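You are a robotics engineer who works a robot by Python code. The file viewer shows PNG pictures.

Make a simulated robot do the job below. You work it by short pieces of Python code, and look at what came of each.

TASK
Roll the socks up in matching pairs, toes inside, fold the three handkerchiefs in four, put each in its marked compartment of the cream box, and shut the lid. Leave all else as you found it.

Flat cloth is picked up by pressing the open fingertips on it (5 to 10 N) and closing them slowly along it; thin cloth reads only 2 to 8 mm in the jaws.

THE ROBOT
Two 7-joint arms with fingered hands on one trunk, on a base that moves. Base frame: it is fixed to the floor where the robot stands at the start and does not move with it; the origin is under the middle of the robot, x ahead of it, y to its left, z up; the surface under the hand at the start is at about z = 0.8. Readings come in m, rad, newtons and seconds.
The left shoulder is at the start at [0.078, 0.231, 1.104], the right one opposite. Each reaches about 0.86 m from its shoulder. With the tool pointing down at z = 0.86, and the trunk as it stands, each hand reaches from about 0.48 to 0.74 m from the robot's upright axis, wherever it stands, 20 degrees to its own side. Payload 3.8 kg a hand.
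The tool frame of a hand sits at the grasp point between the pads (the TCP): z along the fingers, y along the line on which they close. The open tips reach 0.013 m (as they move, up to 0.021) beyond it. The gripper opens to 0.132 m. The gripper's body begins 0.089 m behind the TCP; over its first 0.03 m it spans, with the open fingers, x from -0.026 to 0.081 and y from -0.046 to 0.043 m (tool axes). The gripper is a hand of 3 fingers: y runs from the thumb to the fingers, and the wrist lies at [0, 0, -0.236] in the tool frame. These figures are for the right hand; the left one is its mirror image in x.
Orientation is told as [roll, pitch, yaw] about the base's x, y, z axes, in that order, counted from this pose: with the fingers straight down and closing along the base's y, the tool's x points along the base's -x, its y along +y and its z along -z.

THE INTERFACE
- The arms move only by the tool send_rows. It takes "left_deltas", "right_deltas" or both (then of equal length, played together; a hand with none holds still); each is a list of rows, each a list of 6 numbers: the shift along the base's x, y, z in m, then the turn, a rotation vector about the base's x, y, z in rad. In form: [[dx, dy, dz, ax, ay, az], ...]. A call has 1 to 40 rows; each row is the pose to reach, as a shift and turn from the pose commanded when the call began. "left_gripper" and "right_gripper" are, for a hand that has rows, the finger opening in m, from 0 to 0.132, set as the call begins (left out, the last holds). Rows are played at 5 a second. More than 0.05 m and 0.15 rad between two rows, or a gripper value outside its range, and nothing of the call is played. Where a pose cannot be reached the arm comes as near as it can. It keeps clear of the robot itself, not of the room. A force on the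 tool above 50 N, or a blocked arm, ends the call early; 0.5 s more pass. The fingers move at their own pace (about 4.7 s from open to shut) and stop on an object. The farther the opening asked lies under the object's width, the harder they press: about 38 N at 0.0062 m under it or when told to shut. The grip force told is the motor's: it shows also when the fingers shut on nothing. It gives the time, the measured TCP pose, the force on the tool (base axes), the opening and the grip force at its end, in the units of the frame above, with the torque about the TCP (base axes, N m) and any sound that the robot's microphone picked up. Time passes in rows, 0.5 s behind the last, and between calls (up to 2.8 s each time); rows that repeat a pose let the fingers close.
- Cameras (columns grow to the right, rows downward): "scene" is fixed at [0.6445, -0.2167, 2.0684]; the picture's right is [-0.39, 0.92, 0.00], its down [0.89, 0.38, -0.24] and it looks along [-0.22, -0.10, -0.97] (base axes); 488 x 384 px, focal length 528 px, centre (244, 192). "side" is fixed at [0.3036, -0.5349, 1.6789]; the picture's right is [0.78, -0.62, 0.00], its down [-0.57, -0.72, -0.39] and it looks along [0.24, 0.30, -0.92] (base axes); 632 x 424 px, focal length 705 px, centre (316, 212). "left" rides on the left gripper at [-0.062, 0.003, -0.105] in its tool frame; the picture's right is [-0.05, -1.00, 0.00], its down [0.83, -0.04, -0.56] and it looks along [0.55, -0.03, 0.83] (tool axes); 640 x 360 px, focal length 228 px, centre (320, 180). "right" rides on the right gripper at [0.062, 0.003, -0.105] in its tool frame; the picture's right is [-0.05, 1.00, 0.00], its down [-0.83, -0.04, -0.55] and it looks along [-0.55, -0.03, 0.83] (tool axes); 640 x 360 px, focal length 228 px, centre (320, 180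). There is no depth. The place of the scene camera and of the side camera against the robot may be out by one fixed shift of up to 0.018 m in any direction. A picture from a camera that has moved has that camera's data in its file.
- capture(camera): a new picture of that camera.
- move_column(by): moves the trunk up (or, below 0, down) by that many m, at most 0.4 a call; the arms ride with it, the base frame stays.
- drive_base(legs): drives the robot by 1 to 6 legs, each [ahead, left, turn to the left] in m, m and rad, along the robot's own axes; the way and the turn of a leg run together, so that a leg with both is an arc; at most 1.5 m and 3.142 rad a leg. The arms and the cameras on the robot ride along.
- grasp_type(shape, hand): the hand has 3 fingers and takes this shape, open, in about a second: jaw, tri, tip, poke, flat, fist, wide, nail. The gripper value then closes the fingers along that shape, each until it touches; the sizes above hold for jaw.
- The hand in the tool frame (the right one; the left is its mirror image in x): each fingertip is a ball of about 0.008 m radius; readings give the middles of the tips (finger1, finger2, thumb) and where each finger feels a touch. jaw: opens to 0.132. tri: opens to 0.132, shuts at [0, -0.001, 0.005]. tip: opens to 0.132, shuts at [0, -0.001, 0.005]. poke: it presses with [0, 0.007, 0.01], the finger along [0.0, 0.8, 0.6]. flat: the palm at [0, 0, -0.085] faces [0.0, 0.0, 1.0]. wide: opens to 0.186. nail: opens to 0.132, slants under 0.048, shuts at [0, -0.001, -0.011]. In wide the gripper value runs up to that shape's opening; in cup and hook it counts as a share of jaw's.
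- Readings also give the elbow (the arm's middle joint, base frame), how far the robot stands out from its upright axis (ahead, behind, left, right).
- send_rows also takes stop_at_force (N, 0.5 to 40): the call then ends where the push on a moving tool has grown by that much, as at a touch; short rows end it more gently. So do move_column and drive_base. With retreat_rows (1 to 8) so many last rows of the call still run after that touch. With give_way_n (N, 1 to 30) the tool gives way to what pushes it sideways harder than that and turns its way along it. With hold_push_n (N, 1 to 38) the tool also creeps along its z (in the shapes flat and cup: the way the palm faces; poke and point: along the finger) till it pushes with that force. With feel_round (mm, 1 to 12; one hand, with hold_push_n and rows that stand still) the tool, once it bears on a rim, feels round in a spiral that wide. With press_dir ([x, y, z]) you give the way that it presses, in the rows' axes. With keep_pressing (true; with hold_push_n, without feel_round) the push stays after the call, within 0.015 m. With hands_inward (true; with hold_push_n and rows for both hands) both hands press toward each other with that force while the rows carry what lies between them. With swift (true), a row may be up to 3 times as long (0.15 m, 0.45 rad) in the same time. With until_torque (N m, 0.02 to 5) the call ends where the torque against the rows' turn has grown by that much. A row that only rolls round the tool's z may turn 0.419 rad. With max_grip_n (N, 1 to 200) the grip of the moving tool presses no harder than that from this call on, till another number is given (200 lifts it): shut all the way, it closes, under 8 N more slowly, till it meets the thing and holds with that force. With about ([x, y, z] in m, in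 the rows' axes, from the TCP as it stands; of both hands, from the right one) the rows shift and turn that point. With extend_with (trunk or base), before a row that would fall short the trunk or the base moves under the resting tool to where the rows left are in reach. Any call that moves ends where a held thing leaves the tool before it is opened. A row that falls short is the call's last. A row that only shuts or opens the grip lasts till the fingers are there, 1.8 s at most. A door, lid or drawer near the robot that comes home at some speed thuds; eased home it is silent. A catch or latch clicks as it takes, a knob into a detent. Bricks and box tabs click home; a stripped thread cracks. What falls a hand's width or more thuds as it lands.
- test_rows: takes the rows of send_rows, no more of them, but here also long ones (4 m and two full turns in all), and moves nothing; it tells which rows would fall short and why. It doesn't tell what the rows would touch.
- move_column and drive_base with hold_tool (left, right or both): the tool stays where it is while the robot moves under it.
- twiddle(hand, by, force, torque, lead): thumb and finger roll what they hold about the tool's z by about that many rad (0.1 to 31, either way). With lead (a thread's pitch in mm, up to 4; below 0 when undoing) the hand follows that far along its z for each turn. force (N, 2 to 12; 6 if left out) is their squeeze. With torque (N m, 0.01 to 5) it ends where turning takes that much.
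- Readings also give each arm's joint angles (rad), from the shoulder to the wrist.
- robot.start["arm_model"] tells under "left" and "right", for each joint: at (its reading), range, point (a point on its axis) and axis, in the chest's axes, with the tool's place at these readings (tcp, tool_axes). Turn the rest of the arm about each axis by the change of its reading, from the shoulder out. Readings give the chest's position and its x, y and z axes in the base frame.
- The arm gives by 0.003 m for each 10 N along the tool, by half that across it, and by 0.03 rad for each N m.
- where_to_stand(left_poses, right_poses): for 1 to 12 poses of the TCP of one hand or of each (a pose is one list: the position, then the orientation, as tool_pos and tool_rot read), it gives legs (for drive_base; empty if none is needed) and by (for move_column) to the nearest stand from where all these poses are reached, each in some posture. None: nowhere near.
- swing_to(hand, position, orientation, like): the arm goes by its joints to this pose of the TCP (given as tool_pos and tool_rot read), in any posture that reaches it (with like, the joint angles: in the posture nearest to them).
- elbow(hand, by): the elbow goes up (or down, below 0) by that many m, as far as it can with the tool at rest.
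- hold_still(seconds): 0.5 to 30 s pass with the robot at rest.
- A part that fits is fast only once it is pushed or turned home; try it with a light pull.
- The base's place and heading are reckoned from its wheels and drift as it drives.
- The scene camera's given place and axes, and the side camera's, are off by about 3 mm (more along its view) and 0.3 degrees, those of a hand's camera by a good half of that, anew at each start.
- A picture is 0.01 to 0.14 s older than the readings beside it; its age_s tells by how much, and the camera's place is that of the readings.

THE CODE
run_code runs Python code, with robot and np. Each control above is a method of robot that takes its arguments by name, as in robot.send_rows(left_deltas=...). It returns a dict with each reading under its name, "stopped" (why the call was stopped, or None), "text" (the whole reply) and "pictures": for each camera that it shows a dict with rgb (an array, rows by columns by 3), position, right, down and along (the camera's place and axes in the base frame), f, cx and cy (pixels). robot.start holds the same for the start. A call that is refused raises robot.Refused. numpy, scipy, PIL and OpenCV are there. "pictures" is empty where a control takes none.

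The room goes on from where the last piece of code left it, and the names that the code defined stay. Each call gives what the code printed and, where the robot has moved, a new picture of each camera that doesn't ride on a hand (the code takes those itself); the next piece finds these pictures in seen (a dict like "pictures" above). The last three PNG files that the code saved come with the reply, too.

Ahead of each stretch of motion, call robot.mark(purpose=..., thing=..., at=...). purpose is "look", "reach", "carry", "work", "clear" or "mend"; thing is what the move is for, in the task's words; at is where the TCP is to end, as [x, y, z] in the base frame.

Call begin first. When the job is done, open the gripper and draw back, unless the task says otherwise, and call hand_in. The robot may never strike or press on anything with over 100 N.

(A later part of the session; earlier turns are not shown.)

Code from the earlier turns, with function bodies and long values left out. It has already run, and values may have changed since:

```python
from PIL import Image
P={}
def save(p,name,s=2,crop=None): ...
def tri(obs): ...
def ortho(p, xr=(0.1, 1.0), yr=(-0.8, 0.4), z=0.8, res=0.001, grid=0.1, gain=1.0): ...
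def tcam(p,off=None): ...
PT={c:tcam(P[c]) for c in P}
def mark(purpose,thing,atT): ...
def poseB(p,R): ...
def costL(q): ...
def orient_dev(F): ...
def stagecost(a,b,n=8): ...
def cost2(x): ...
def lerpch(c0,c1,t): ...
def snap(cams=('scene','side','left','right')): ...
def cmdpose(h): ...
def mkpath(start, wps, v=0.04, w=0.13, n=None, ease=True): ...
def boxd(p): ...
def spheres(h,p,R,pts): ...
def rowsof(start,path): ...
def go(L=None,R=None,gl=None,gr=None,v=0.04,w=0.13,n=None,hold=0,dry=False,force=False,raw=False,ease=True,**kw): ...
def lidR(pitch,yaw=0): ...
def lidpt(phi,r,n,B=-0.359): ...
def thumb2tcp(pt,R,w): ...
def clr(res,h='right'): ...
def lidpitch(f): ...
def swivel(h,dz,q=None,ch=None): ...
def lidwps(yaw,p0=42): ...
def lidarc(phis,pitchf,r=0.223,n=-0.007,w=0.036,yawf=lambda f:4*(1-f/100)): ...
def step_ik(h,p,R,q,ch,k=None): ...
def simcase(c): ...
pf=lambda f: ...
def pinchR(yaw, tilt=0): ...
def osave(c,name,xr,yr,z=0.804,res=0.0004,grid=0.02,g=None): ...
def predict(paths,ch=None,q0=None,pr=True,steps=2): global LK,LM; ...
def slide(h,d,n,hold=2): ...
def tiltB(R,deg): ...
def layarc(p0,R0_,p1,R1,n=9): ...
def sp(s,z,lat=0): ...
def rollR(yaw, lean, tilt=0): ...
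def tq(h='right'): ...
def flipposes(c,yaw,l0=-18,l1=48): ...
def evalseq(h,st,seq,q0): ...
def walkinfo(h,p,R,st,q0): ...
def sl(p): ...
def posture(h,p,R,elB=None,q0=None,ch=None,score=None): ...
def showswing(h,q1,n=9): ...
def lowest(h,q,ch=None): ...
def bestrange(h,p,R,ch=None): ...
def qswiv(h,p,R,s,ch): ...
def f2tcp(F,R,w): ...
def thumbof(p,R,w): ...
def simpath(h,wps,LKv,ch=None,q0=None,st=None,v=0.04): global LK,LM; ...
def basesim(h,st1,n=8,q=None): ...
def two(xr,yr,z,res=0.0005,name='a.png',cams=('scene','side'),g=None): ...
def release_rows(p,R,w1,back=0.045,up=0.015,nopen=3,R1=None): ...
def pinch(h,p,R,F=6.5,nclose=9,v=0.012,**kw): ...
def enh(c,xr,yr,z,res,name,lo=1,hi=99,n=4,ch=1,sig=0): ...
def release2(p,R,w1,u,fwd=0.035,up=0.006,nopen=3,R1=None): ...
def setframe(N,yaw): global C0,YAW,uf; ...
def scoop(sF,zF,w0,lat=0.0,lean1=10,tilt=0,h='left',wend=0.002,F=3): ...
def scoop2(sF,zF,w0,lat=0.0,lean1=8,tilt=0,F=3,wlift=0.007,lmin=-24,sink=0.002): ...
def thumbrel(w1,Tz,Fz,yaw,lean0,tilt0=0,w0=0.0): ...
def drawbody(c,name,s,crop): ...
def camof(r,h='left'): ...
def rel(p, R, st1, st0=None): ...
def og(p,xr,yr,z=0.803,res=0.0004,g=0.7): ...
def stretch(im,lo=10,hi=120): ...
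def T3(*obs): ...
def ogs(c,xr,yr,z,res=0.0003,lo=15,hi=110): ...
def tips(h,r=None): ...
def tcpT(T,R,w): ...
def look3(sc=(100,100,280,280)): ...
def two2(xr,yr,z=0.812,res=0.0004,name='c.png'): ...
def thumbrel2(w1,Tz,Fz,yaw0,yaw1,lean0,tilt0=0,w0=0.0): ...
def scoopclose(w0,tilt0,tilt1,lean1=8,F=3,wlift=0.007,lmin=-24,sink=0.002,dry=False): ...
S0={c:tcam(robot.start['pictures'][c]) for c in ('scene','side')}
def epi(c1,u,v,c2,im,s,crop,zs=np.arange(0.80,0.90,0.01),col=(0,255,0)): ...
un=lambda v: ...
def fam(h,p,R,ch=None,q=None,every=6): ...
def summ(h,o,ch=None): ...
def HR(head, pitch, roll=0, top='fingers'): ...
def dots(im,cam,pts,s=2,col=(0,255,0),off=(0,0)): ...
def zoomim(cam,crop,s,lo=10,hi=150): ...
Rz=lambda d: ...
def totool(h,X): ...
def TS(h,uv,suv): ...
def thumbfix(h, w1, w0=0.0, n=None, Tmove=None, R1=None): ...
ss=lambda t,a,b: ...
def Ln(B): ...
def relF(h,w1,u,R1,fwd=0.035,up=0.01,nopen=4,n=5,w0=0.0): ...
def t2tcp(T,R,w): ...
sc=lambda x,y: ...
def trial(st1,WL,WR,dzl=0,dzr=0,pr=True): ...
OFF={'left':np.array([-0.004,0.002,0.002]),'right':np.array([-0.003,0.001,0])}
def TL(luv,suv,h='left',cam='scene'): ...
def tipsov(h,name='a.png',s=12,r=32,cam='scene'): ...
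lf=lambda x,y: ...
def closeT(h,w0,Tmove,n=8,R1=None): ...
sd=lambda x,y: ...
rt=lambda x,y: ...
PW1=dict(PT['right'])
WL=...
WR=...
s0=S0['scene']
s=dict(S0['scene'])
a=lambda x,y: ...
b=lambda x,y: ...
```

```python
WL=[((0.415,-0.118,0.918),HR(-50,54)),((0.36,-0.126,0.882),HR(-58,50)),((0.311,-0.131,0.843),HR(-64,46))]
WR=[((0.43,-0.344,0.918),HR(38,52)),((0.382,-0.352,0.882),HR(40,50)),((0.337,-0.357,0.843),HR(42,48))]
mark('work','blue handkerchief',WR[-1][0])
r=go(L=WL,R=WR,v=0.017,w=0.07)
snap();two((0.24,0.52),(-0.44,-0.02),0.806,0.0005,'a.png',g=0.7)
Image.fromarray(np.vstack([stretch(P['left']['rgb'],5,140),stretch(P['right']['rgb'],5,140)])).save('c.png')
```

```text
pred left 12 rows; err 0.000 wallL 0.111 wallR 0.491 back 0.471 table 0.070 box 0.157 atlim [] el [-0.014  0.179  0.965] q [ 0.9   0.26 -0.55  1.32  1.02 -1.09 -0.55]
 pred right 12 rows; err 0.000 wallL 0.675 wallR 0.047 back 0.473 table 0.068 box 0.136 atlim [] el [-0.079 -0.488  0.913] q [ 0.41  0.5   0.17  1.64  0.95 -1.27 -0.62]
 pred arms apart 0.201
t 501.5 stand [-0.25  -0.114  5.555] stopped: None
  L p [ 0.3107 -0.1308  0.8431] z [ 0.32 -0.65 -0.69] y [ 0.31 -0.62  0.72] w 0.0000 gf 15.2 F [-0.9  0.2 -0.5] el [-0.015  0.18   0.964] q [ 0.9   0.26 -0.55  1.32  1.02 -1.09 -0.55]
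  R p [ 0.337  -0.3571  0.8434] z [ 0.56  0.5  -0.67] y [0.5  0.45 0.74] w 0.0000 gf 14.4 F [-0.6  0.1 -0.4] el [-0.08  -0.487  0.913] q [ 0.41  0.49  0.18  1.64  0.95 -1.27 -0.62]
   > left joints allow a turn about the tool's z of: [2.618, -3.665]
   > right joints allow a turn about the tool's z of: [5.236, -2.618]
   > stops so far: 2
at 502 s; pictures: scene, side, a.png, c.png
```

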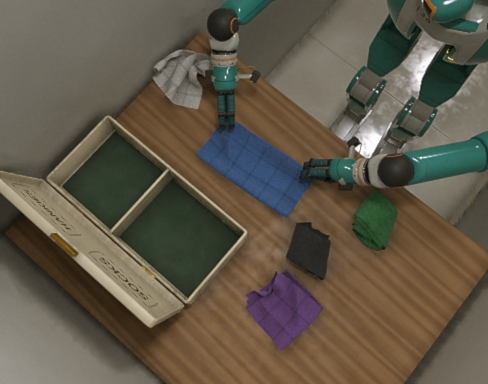

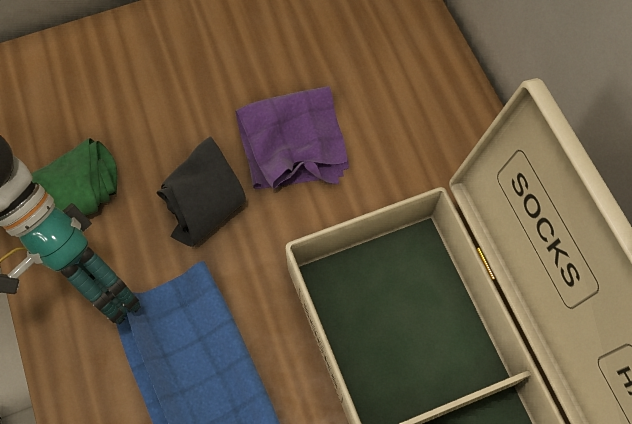

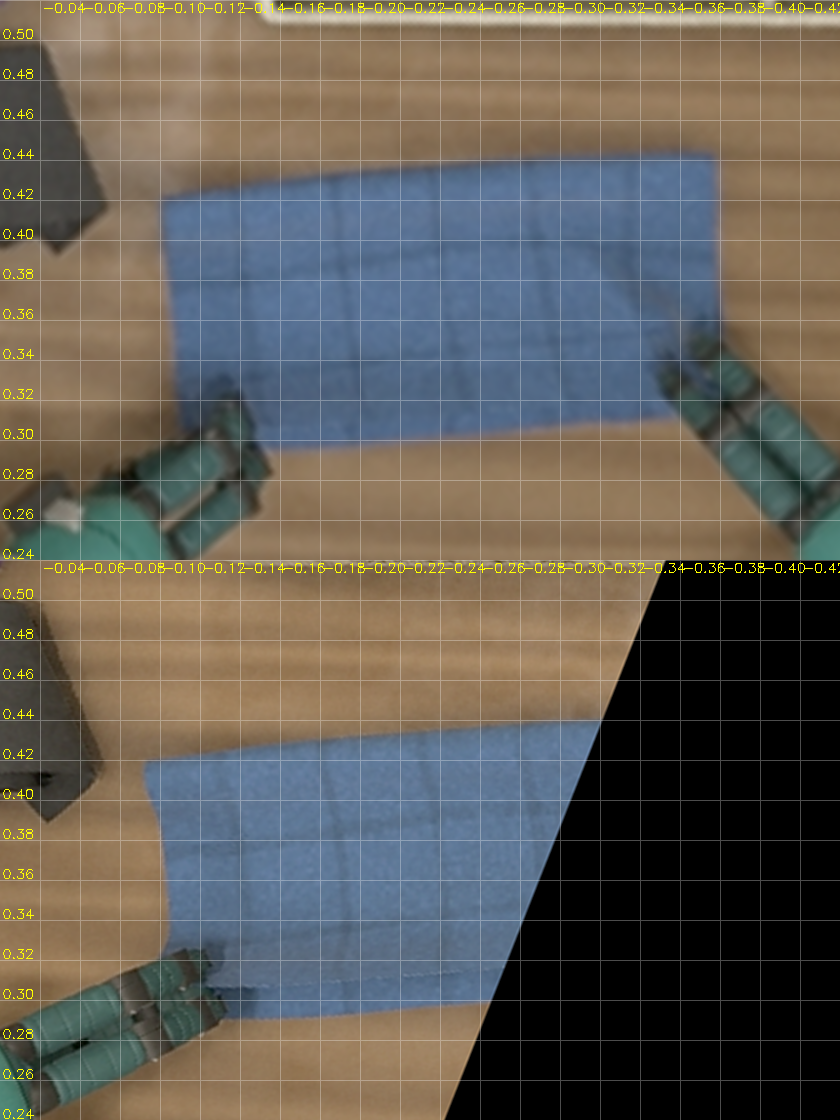

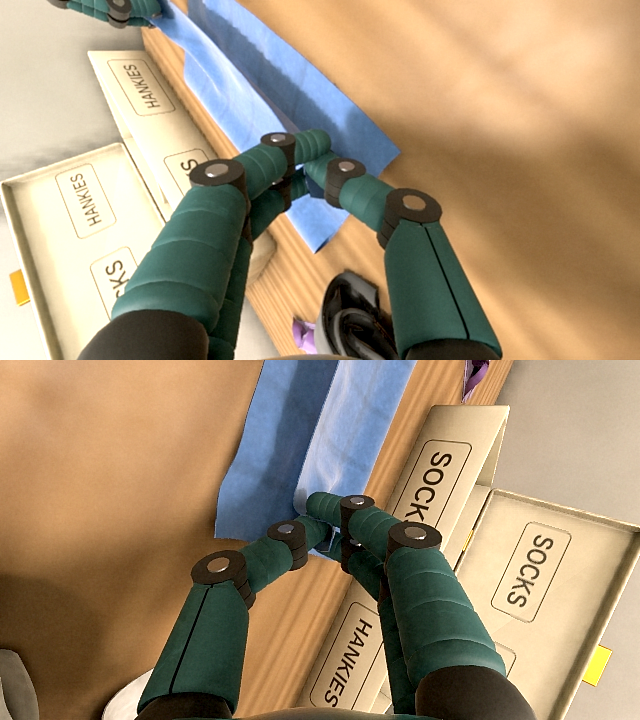

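```python
mark('work','blue handkerchief',(0.325,-0.359,0.828))
r=go(L=[((0.299,-0.132,0.829),HR(-64,42))],R=[((0.325,-0.359,0.827),HR(42,42))],v=0.012,w=0.06)
snap();Image.fromarray(np.vstack([stretch(P['left']['rgb'],5,140),stretch(P['right']['rgb'],5,140)])).save('c.png');two((0.24,0.52),(-0.44,-0.02),0.806,0.0005,'b.png',g=0.7)
```

```text
pred left 3 rows; err 0.000 wallL 0.112 wallR 0.489 back 0.579 table 0.062 box 0.215 atlim [] el [-0.015  0.177  0.964] q [ 0.9   0.26 -0.59  1.33  0.97 -1.13 -0.5 ]
 pred right 3 rows; err 0.000 wallL 0.698 wallR 0.045 back 0.579 table 0.060 box 0.201 atlim [] el [-0.078 -0.49   0.915] q [ 0.42  0.51  0.13  1.65  0.89 -1.33 -0.56]
 pred arms apart 0.222
t 502.5 stand [-0.25  -0.114  5.555] stopped: None
  L p [ 0.299  -0.1319  0.8289] z [ 0.29 -0.6  -0.74] y [ 0.32 -0.67  0.67] w 0.0000 gf 14.9 F [-0.6 -0.2  0. ] el [-0.016  0.178  0.964] q [ 0.9   0.26 -0.59  1.33  0.97 -1.13 -0.5 ]
  R p [ 0.3246 -0.3588  0.8266] z [ 0.5   0.45 -0.74] y [0.56 0.5  0.67] w 0.0000 gf 15.2 F [-0.7  0.5 -0.7] el [-0.078 -0.491  0.916] q [ 0.42  0.52  0.13  1.65  0.89 -1.33 -0.56]
   > left joints allow a turn about the tool's z of: [2.618, -3.491]
   > right joints allow a turn about the tool's z of: [5.236, -2.793]
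   > stops so far: 2
at 503 s; pictures: scene, side, c.png, b.png
```

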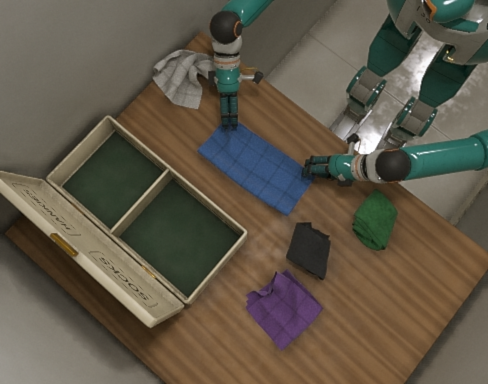

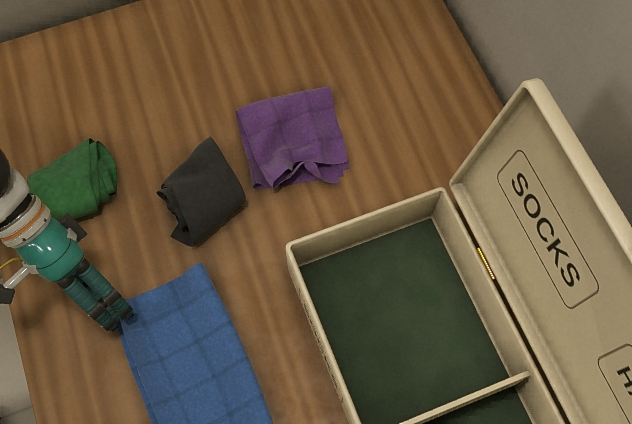

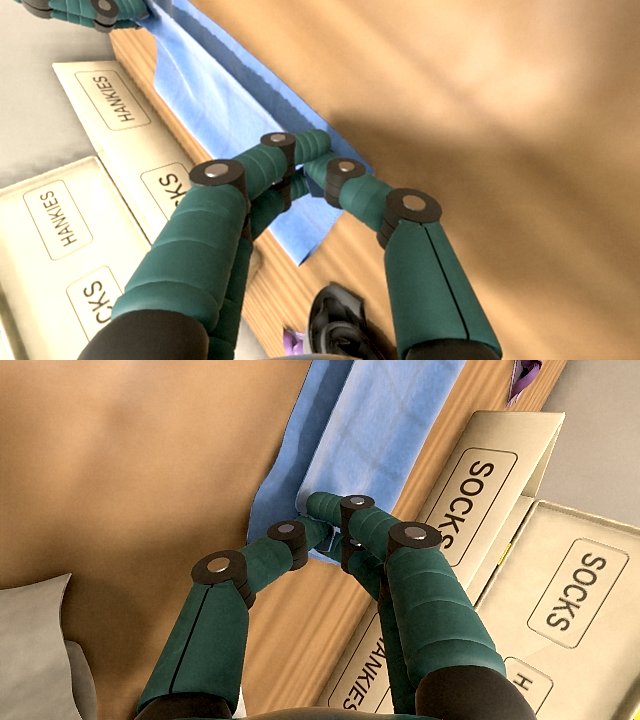

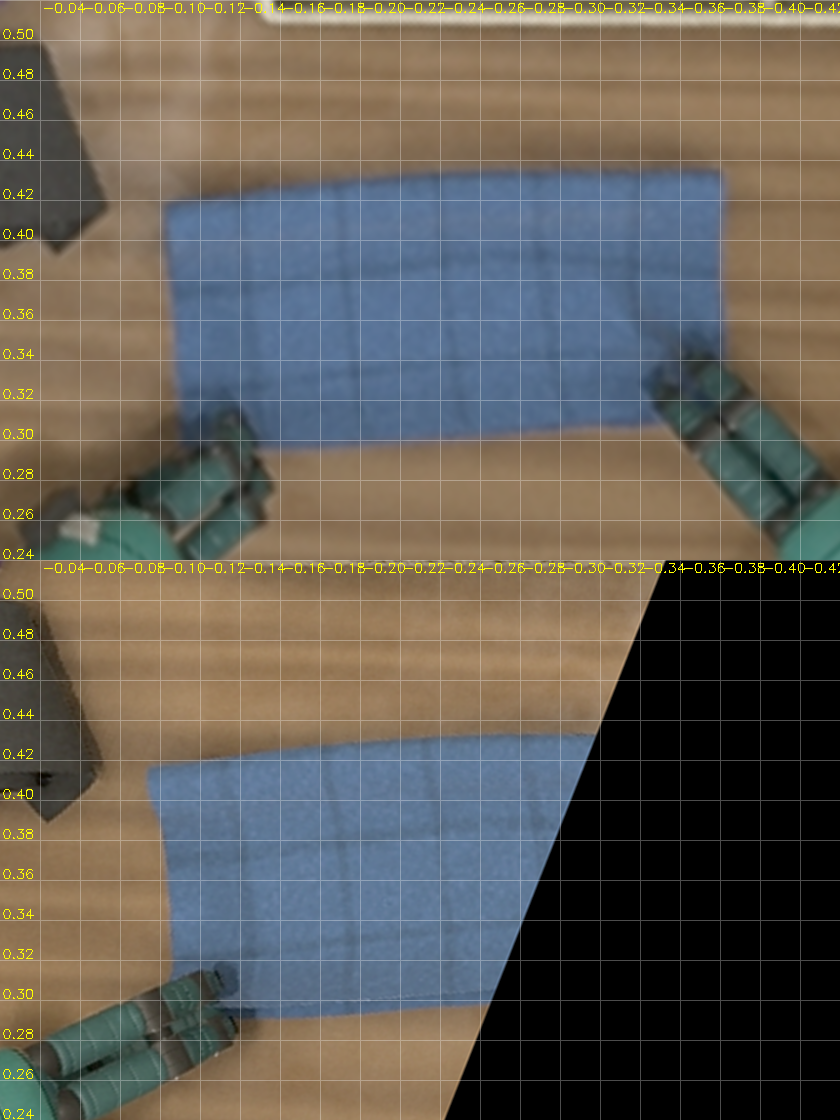

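```python
RL=thumbfix('left',0.03,n=9,Tmove=lambda t:np.array([-0.018,0.04,0.004])*ss(t,0.3,1))
RR=thumbfix('right',0.03,n=9,Tmove=lambda t:np.array([-0.036,-0.024,0.006])*ss(t,0.3,1),R1=HR(30,38))
mark('clear','blue handkerchief',RR[-1][0])
r=go(L=RL,R=RR,raw=True,gl=0.03,gr=0.03)
snap();Image.fromarray(np.vstack([stretch(P['left']['rgb'],5,140),stretch(P['right']['rgb'],5,140)])).save('c.png');two((0.24,0.52),(-0.44,-0.02),0.806,0.0005,'b.png',g=0.7)
```

```text
pred left 9 rows; err 0.000 wallL 0.085 wallR 0.484 back 0.584 table 0.063 box 0.217 atlim [] el [-0.026  0.205  0.96 ] q [ 0.86  0.34 -0.56  1.46  1.   -1.18 -0.48]
 pred right 9 rows; err 0.000 wallL 0.685 wallR 0.042 back 0.580 table 0.061 box 0.202 atlim [] el [-0.097 -0.493  0.908] q [ 0.36  0.5   0.15  1.84  0.72 -1.43 -0.28]
 pred arms apart 0.207
t 504.8 stand [-0.25  -0.114  5.555] stopped: None
  L p [ 0.2852 -0.1017  0.8431] z [ 0.29 -0.6  -0.74] y [ 0.32 -0.67  0.67] w 0.0303 gf 0.0 F [-0.3  0.  -0.5] el [-0.027  0.206  0.96 ] q [ 0.85  0.34 -0.56  1.46  1.   -1.18 -0.48]
  R p [ 0.3002 -0.3781  0.8414] z [ 0.54  0.31 -0.78] y [0.68 0.39 0.62] w 0.0313 gf 0.1 F [-0.6  0.1 -0.5] el [-0.098 -0.495  0.908] q [ 0.35  0.51  0.14  1.84  0.73 -1.42 -0.28]
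   > left joints allow a turn about the tool's z of: [2.793, -3.491]
   > right joints allow a turn about the tool's z of: [5.236, -3.316]
   > stops so far: 2
at 505 s; pictures: scene, side, c.png, b.png
```

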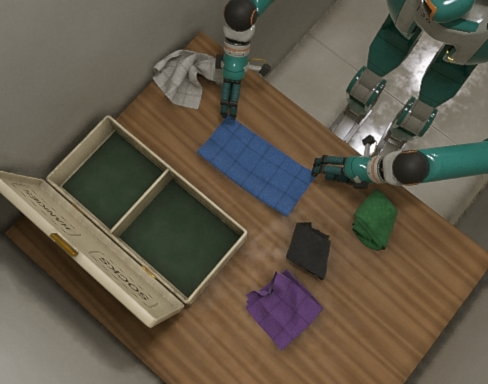

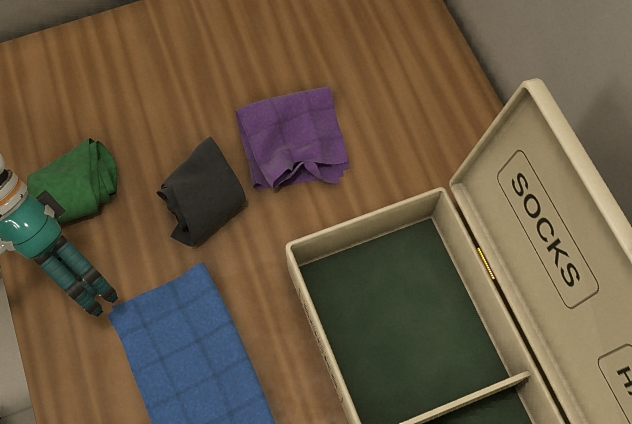

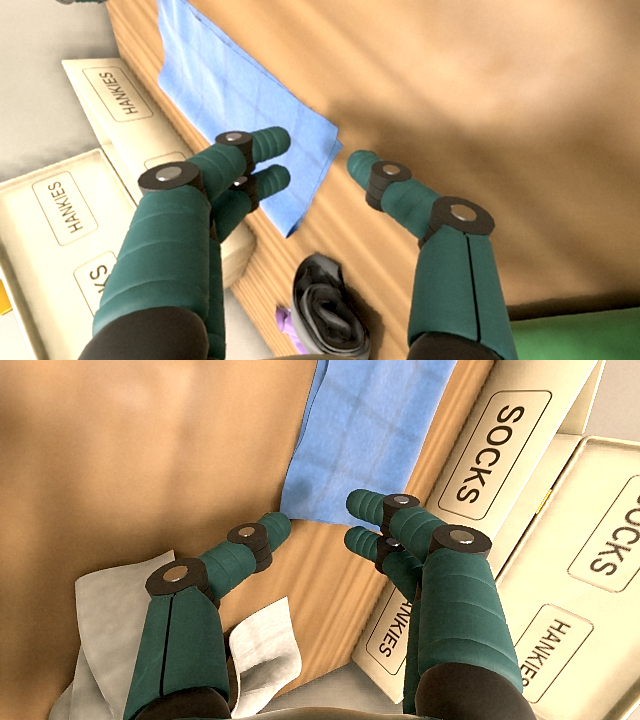

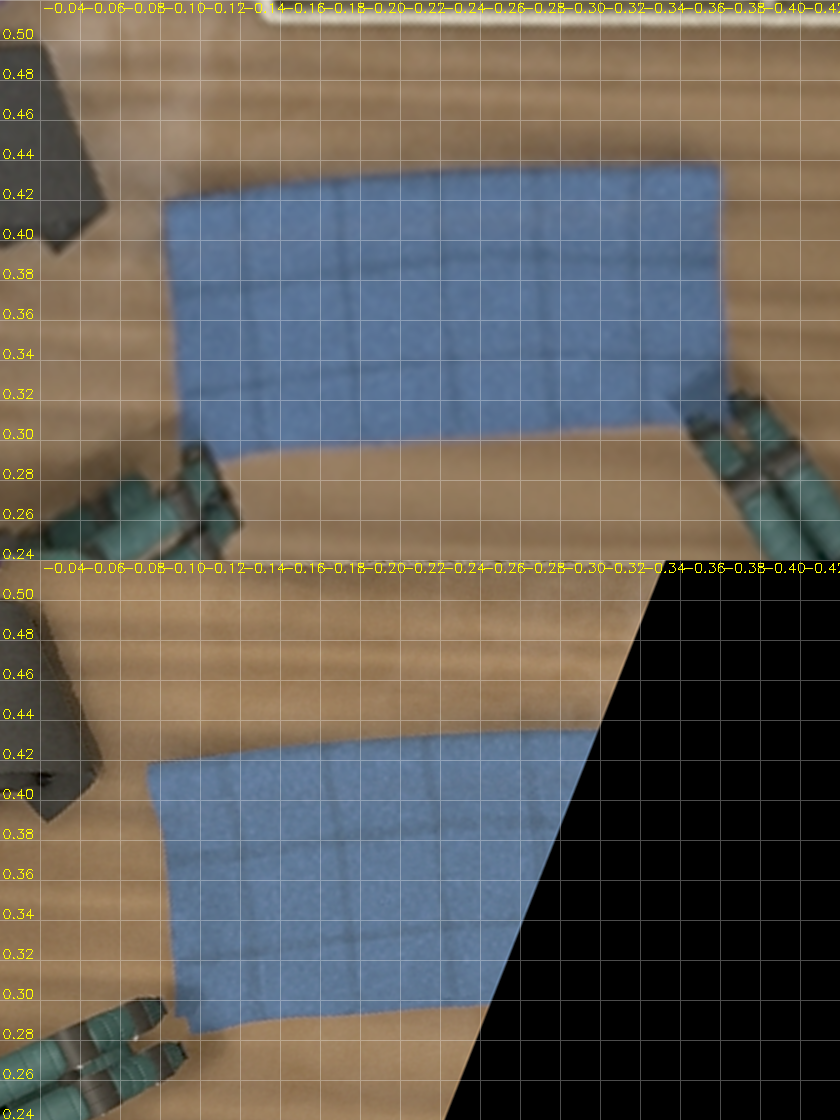

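```python
Cb=np.array([0.365,-0.2435])
WR=[((0.318,-0.345,0.875),HR(45,28)),((0.355,-0.262,0.858),HR(80,6)),((*Cb,0.828),HR(94,0))]
mark('reach','blue handkerchief',(*Cb,0.813))
res=go(L=[((0.265,-0.075,0.88),HR(-62,46)),((0.25,-0.02,0.97),HR(-50,55))],R=WR,gr=0.05,v=0.035,dry=True)
q=res['right'][-1][0]
W2=[((*Cb,0.813),HR(94,0)),((*Cb,0.97),HR(94,3)),((0.42,-0.20,0.985),HR(45,15)),((0.485,-0.17,0.96),HR(0,28)),((0.43,-0.17,0.88),HR(0,38)),((0.36,-0.17,0.83),HR(0,48))]
ok,o=simpath('right',W2,0.0,None,{'right':q},(np.array([*Cb,0.828]),HR(94,0)));print(ok,summ('right',res['right']));print(summ('right',o))
```

```text
pred left 12 rows; err 0.000 wallL 0.014 wallR 0.523 back 0.604 table 0.080 box 0.250 atlim [] el [-0.081  0.276  0.948] q [ 0.67  0.53 -0.31  2.    0.96 -1.25 -0.14]
 pred right 12 rows; err 0.000 wallL 0.549 wallR 0.036 back 0.480 table 0.089 box 0.117 atlim [] el [ 0.095 -0.372  1.05 ] q [ 1.16  0.42 -0.51  0.89  0.78 -1.69 -1.13]
 pred arms apart 0.239
True err 0.0001 elB -0.499..-0.372 sw 46 q2min 0.42 q4 0.89..1.82 q6 -1.77..-1.47 q7 -1.13..-0.29 qend [ 1.16  0.42 -0.51  0.89  0.78 -1.69 -1.13]
err 0.0002 elB -0.385..-0.304 sw 32 q2min 0.25 q4 0.76..1.62 q6 -1.95..-1.32 q7 -1.14..0.84 qend [ 0.68  0.28 -0.54  1.62 -0.09 -1.32  0.84]
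at 505 s; pictures: scene, side
```

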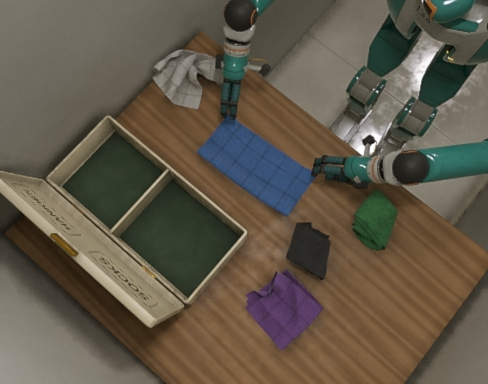

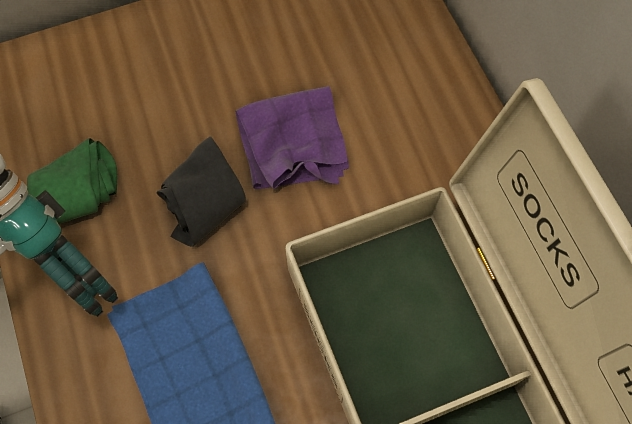

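```python
r=go(L=[((0.272,-0.085,0.875),HR(-60,48)),((0.275,-0.04,0.94),HR(-42,62))],R=WR,gr=0.05,v=0.035)
snap();Image.fromarray(ogs('right',(0.27,0.47),(-0.41,-0.08),0.805,0.0004,15,130)).save('a.png');two((0.24,0.52),(-0.44,-0.02),0.806,0.0005,'b.png',g=0.7)
```

```text
pred left 12 rows; err 0.000 wallL 0.047 wallR 0.522 back 0.604 table 0.080 box 0.250 atlim [] el [-0.105  0.241  0.914] q [ 0.57  0.4  -0.35  1.95  0.72 -1.05 -0.11]
 pred right 12 rows; err 0.000 wallL 0.549 wallR 0.036 back 0.480 table 0.089 box 0.117 atlim [] el [ 0.095 -0.372  1.05 ] q [ 1.16  0.42 -0.51  0.89  0.78 -1.69 -1.13]
 pred arms apart 0.220
t 507.7 stand [-0.25  -0.114  5.555] stopped: None
  L p [ 0.2752 -0.0404  0.94  ] z [ 0.66 -0.59 -0.47] y [ 0.35 -0.31  0.88] w 0.0303 gf 0.0 F [-0.5  0.2 -0.3] el [-0.106  0.239  0.912] q [ 0.57  0.39 -0.35  1.96  0.7  -1.06 -0.1 ]
  R p [ 0.3651 -0.2436  0.8277] z [-0.   -0.01 -1.  ] y [-0.07  1.   -0.  ] w 0.0503 gf 0.2 F [-0.2  0.4 -0.3] el [ 0.095 -0.369  1.05 ] q [ 1.17  0.41 -0.51  0.88  0.78 -1.7  -1.13]
   > left joints allow a turn about the tool's z of: [5.934, -1.92]
   > right joints allow a turn about the tool's z of: [4.538, -1.92]
   > stops so far: 2
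at 508 s; pictures: scene, side, a.png, b.png
```

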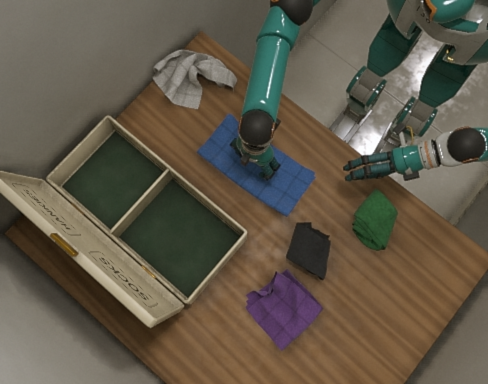

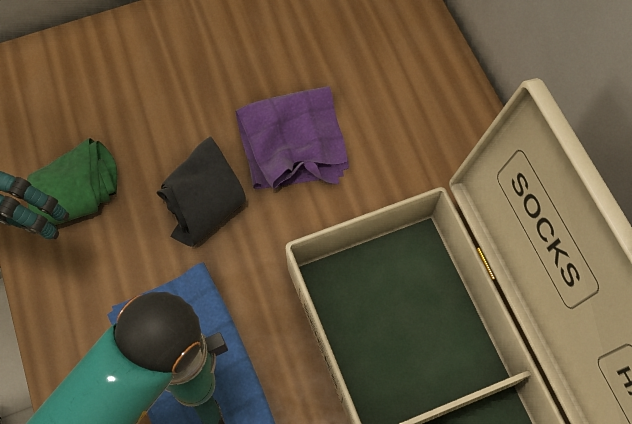

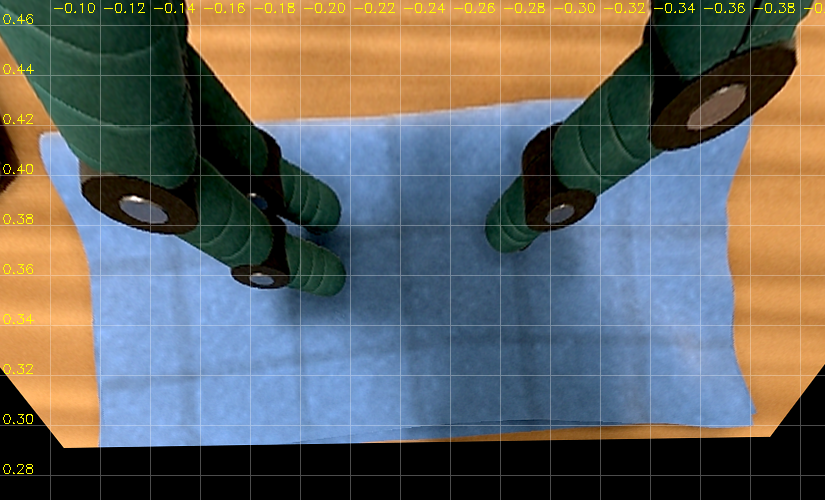

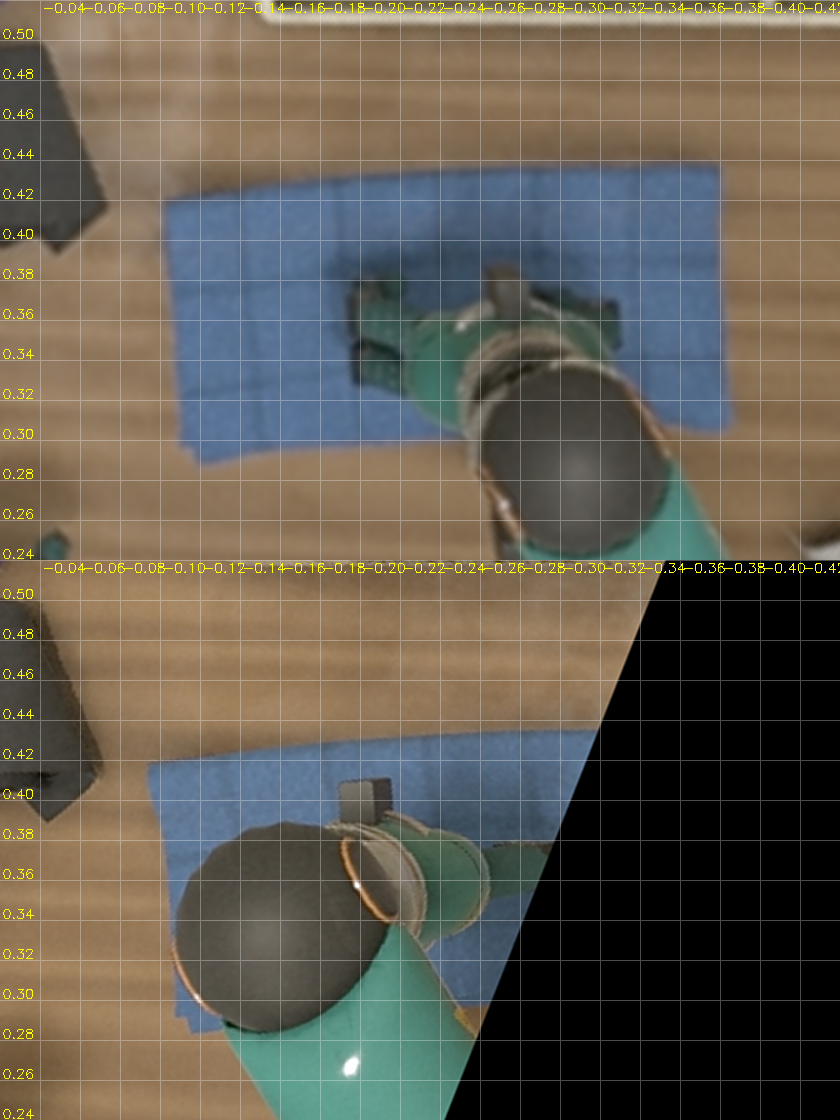

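```python
r=go(R=[((0.363,-0.244,0.8135),HR(94,0))],v=0.012)
r=go(R=[],n=4,hold_push_n=7,max_grip_n=15,force=True);print('tq',tq('right'),tips('right'))
```

```text
pred right 3 rows; err 0.000 wallL 0.548 wallR 0.164 back 0.480 table 0.074 box 0.115 atlim [] el [ 0.092 -0.371  1.043] q [ 1.15  0.41 -0.51  0.88  0.77 -1.67 -1.13]
t 508.5 stand [-0.25  -0.114  5.555] stopped: None
  L p [ 0.2754 -0.0405  0.9401] z [ 0.66 -0.58 -0.47] y [ 0.35 -0.31  0.88] w 0.0303 gf 0.1 F [-0.7 -0.1  0. ] el [-0.106  0.239  0.912] q [ 0.57  0.39 -0.35  1.96  0.7  -1.06 -0.1 ]
  R p [ 0.3626 -0.2444  0.8134] z [-0.   -0.01 -1.  ] y [-0.07  1.   -0.  ] w 0.0503 gf 0.0 F [-0.5  0.3  0. ] el [ 0.093 -0.37   1.043] q [ 1.15  0.4  -0.51  0.87  0.77 -1.67 -1.13]
   > right joints allow a turn about the tool's z of: [4.538, -1.92]
   > stops so far: 2
 pred right 4 rows; err 0.000 wallL 0.547 wallR 0.166 back 0.482 table 0.074 box 0.115 atlim [] el [ 0.093 -0.369  1.043] q [ 1.15  0.4  -0.51  0.87  0.77 -1.67 -1.13]
t 509.8 stand [-0.25  -0.114  5.555] stopped: None
  L p [ 0.2745 -0.0396  0.9399] z [ 0.66 -0.58 -0.47] y [ 0.35 -0.31  0.88] w 0.0303 gf 0.2 F [-0.3  0.1  0. ] el [-0.106  0.239  0.912] q [ 0.56  0.39 -0.35  1.96  0.71 -1.06 -0.1 ]
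  R p [ 0.3628 -0.2433  0.8106] z [ 0.    0.01 -1.  ] y [-0.07  1.    0.  ] w 0.0493 gf 0.1 F [-0.9 -0.5  9.4] el [ 0.092 -0.37   1.041] q [ 1.14  0.4  -0.51  0.87  0.77 -1.66 -1.14]
   > left_mean force: [-0.49, 0.07, -0.04]
   > right_mean force: [-1.23, 0.15, 5.8]
   > right joints allow a turn about the tool's z of: [4.538, -1.92]
   > stops so far: 2
tq [ 0.129 -0.019 -0.   ] ['right_fingertips: [[0.0123, 0.0331, 0.0046], [-0.0111, 0.0329, 0.0055], [0.0002, -0.034, 0.0037]]']
at 510 s; pictures: scene, side
```

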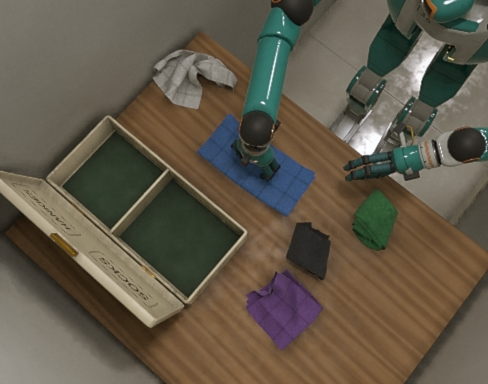

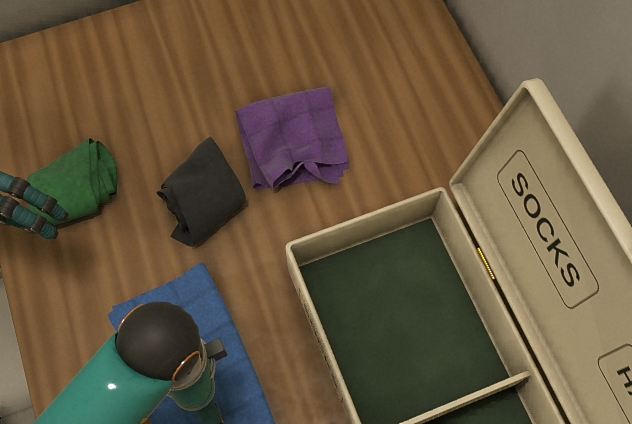

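```python
p,R=cmdpose('right')
r=go(R=[(p,HR(94,0.8))],n=2,hold=10,gr=0.0,hold_push_n=7);print('tq',tq('right'),tips('right'))
snap();save(stretch(P['right']['rgb'],10,150),'a.png',2);two((0.24,0.52),(-0.44,-0.02),0.806,0.0005,'b.png',g=0.7)
```

```text
pred right 12 rows; err 0.000 wallL 0.552 wallR 0.165 back 0.481 table 0.067 box 0.113 atlim [] el [ 0.091 -0.37   1.041] q [ 1.14  0.4  -0.51  0.85  0.77 -1.64 -1.15]
t 512.8 stand [-0.25  -0.114  5.555] stopped: None
  L p [ 0.2749 -0.0396  0.9404] z [ 0.66 -0.58 -0.47] y [ 0.35 -0.31  0.88] w 0.0303 gf 0.1 F [-0.5 -0.1  0. ] el [-0.106  0.239  0.912] q [ 0.57  0.39 -0.35  1.96  0.71 -1.06 -0.1 ]
  R p [ 0.3636 -0.2439  0.8106] z [ 0.    0.01 -1.  ] y [-0.07  1.    0.01] w 0.0000 gf 15.2 F [ 0.2 -0.4  4.9] el [ 0.092 -0.37   1.042] q [ 1.14  0.4  -0.51  0.87  0.77 -1.66 -1.14]
   > left_mean force: [-0.4, 0.09, -0.01]
   > right_mean force: [-0.42, -0.45, 6.87]
   > right joints allow a turn about the tool's z of: [4.538, -1.92]
   > stops so far: 2
tq [ 0.155 -0.087 -0.001] ['right_fingertips: [[0.012, 0.0027, 0.0049], [-0.0114, 0.0014, 0.0049], [-0.0005, -0.0121, 0.0044]]']
at 513 s; pictures: scene, side, a.png, b.png
```

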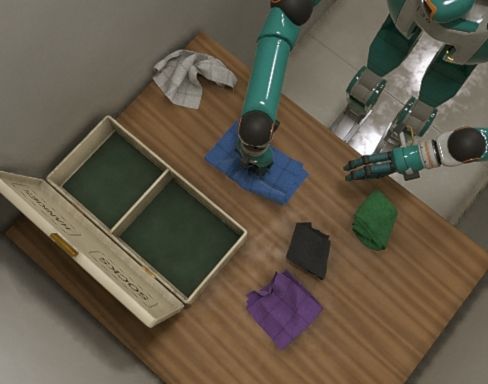

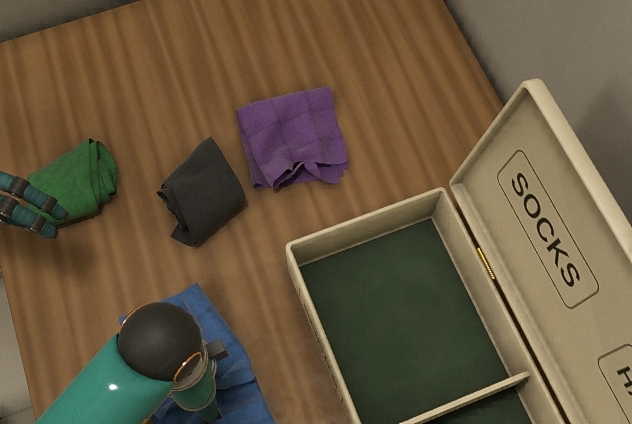

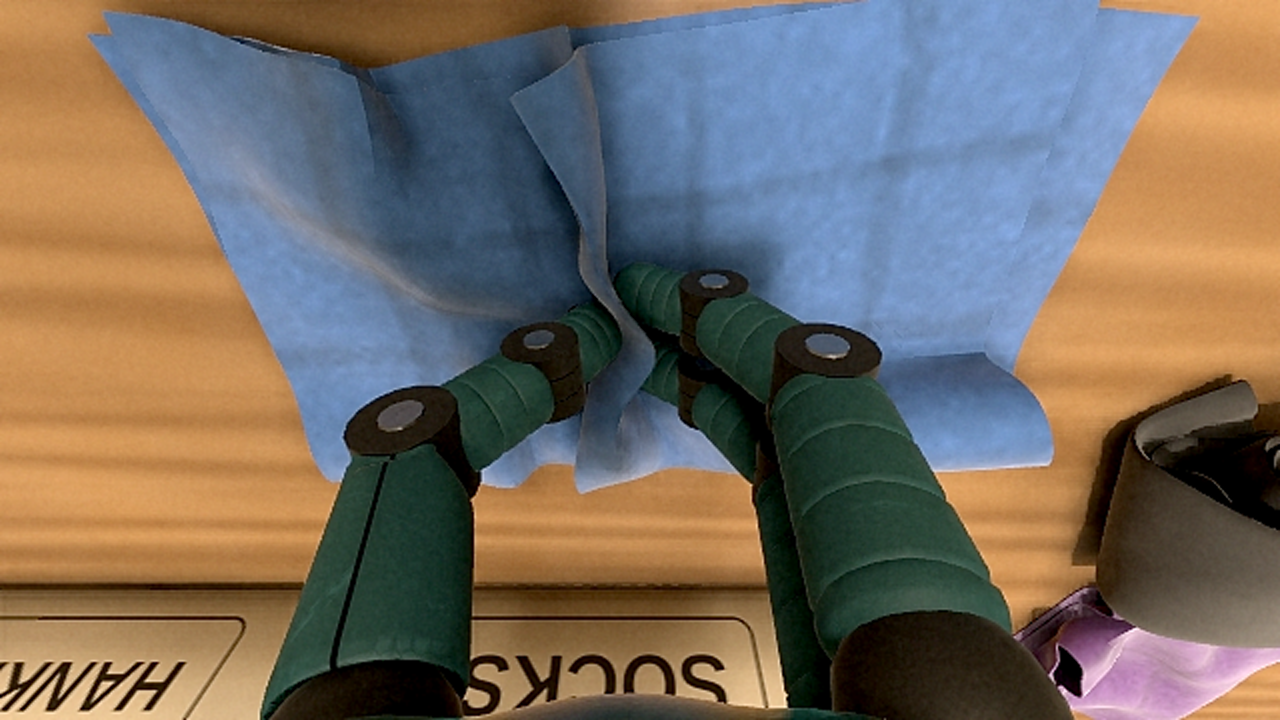

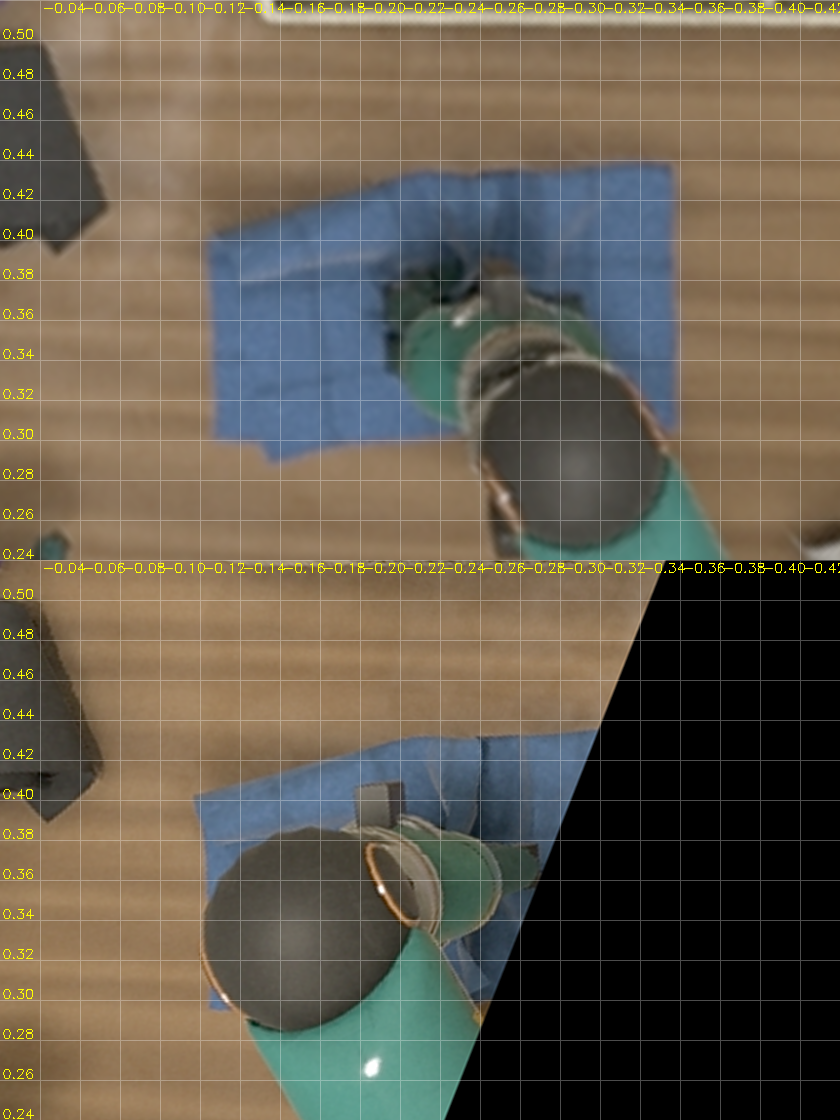

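```python
save(stretch(P['right']['rgb'],10,110),'a.png',4,(90,0,390,260));save(stretch(P['side']['rgb'],15,100),'b.png',7,(110,270,290,424))
snap(['left']);save(stretch(P['left']['rgb'],10,150),'c.png',4,(240,0,540,200))
```

```text
at 513 s; pictures: a.png, b.png, c.png
```

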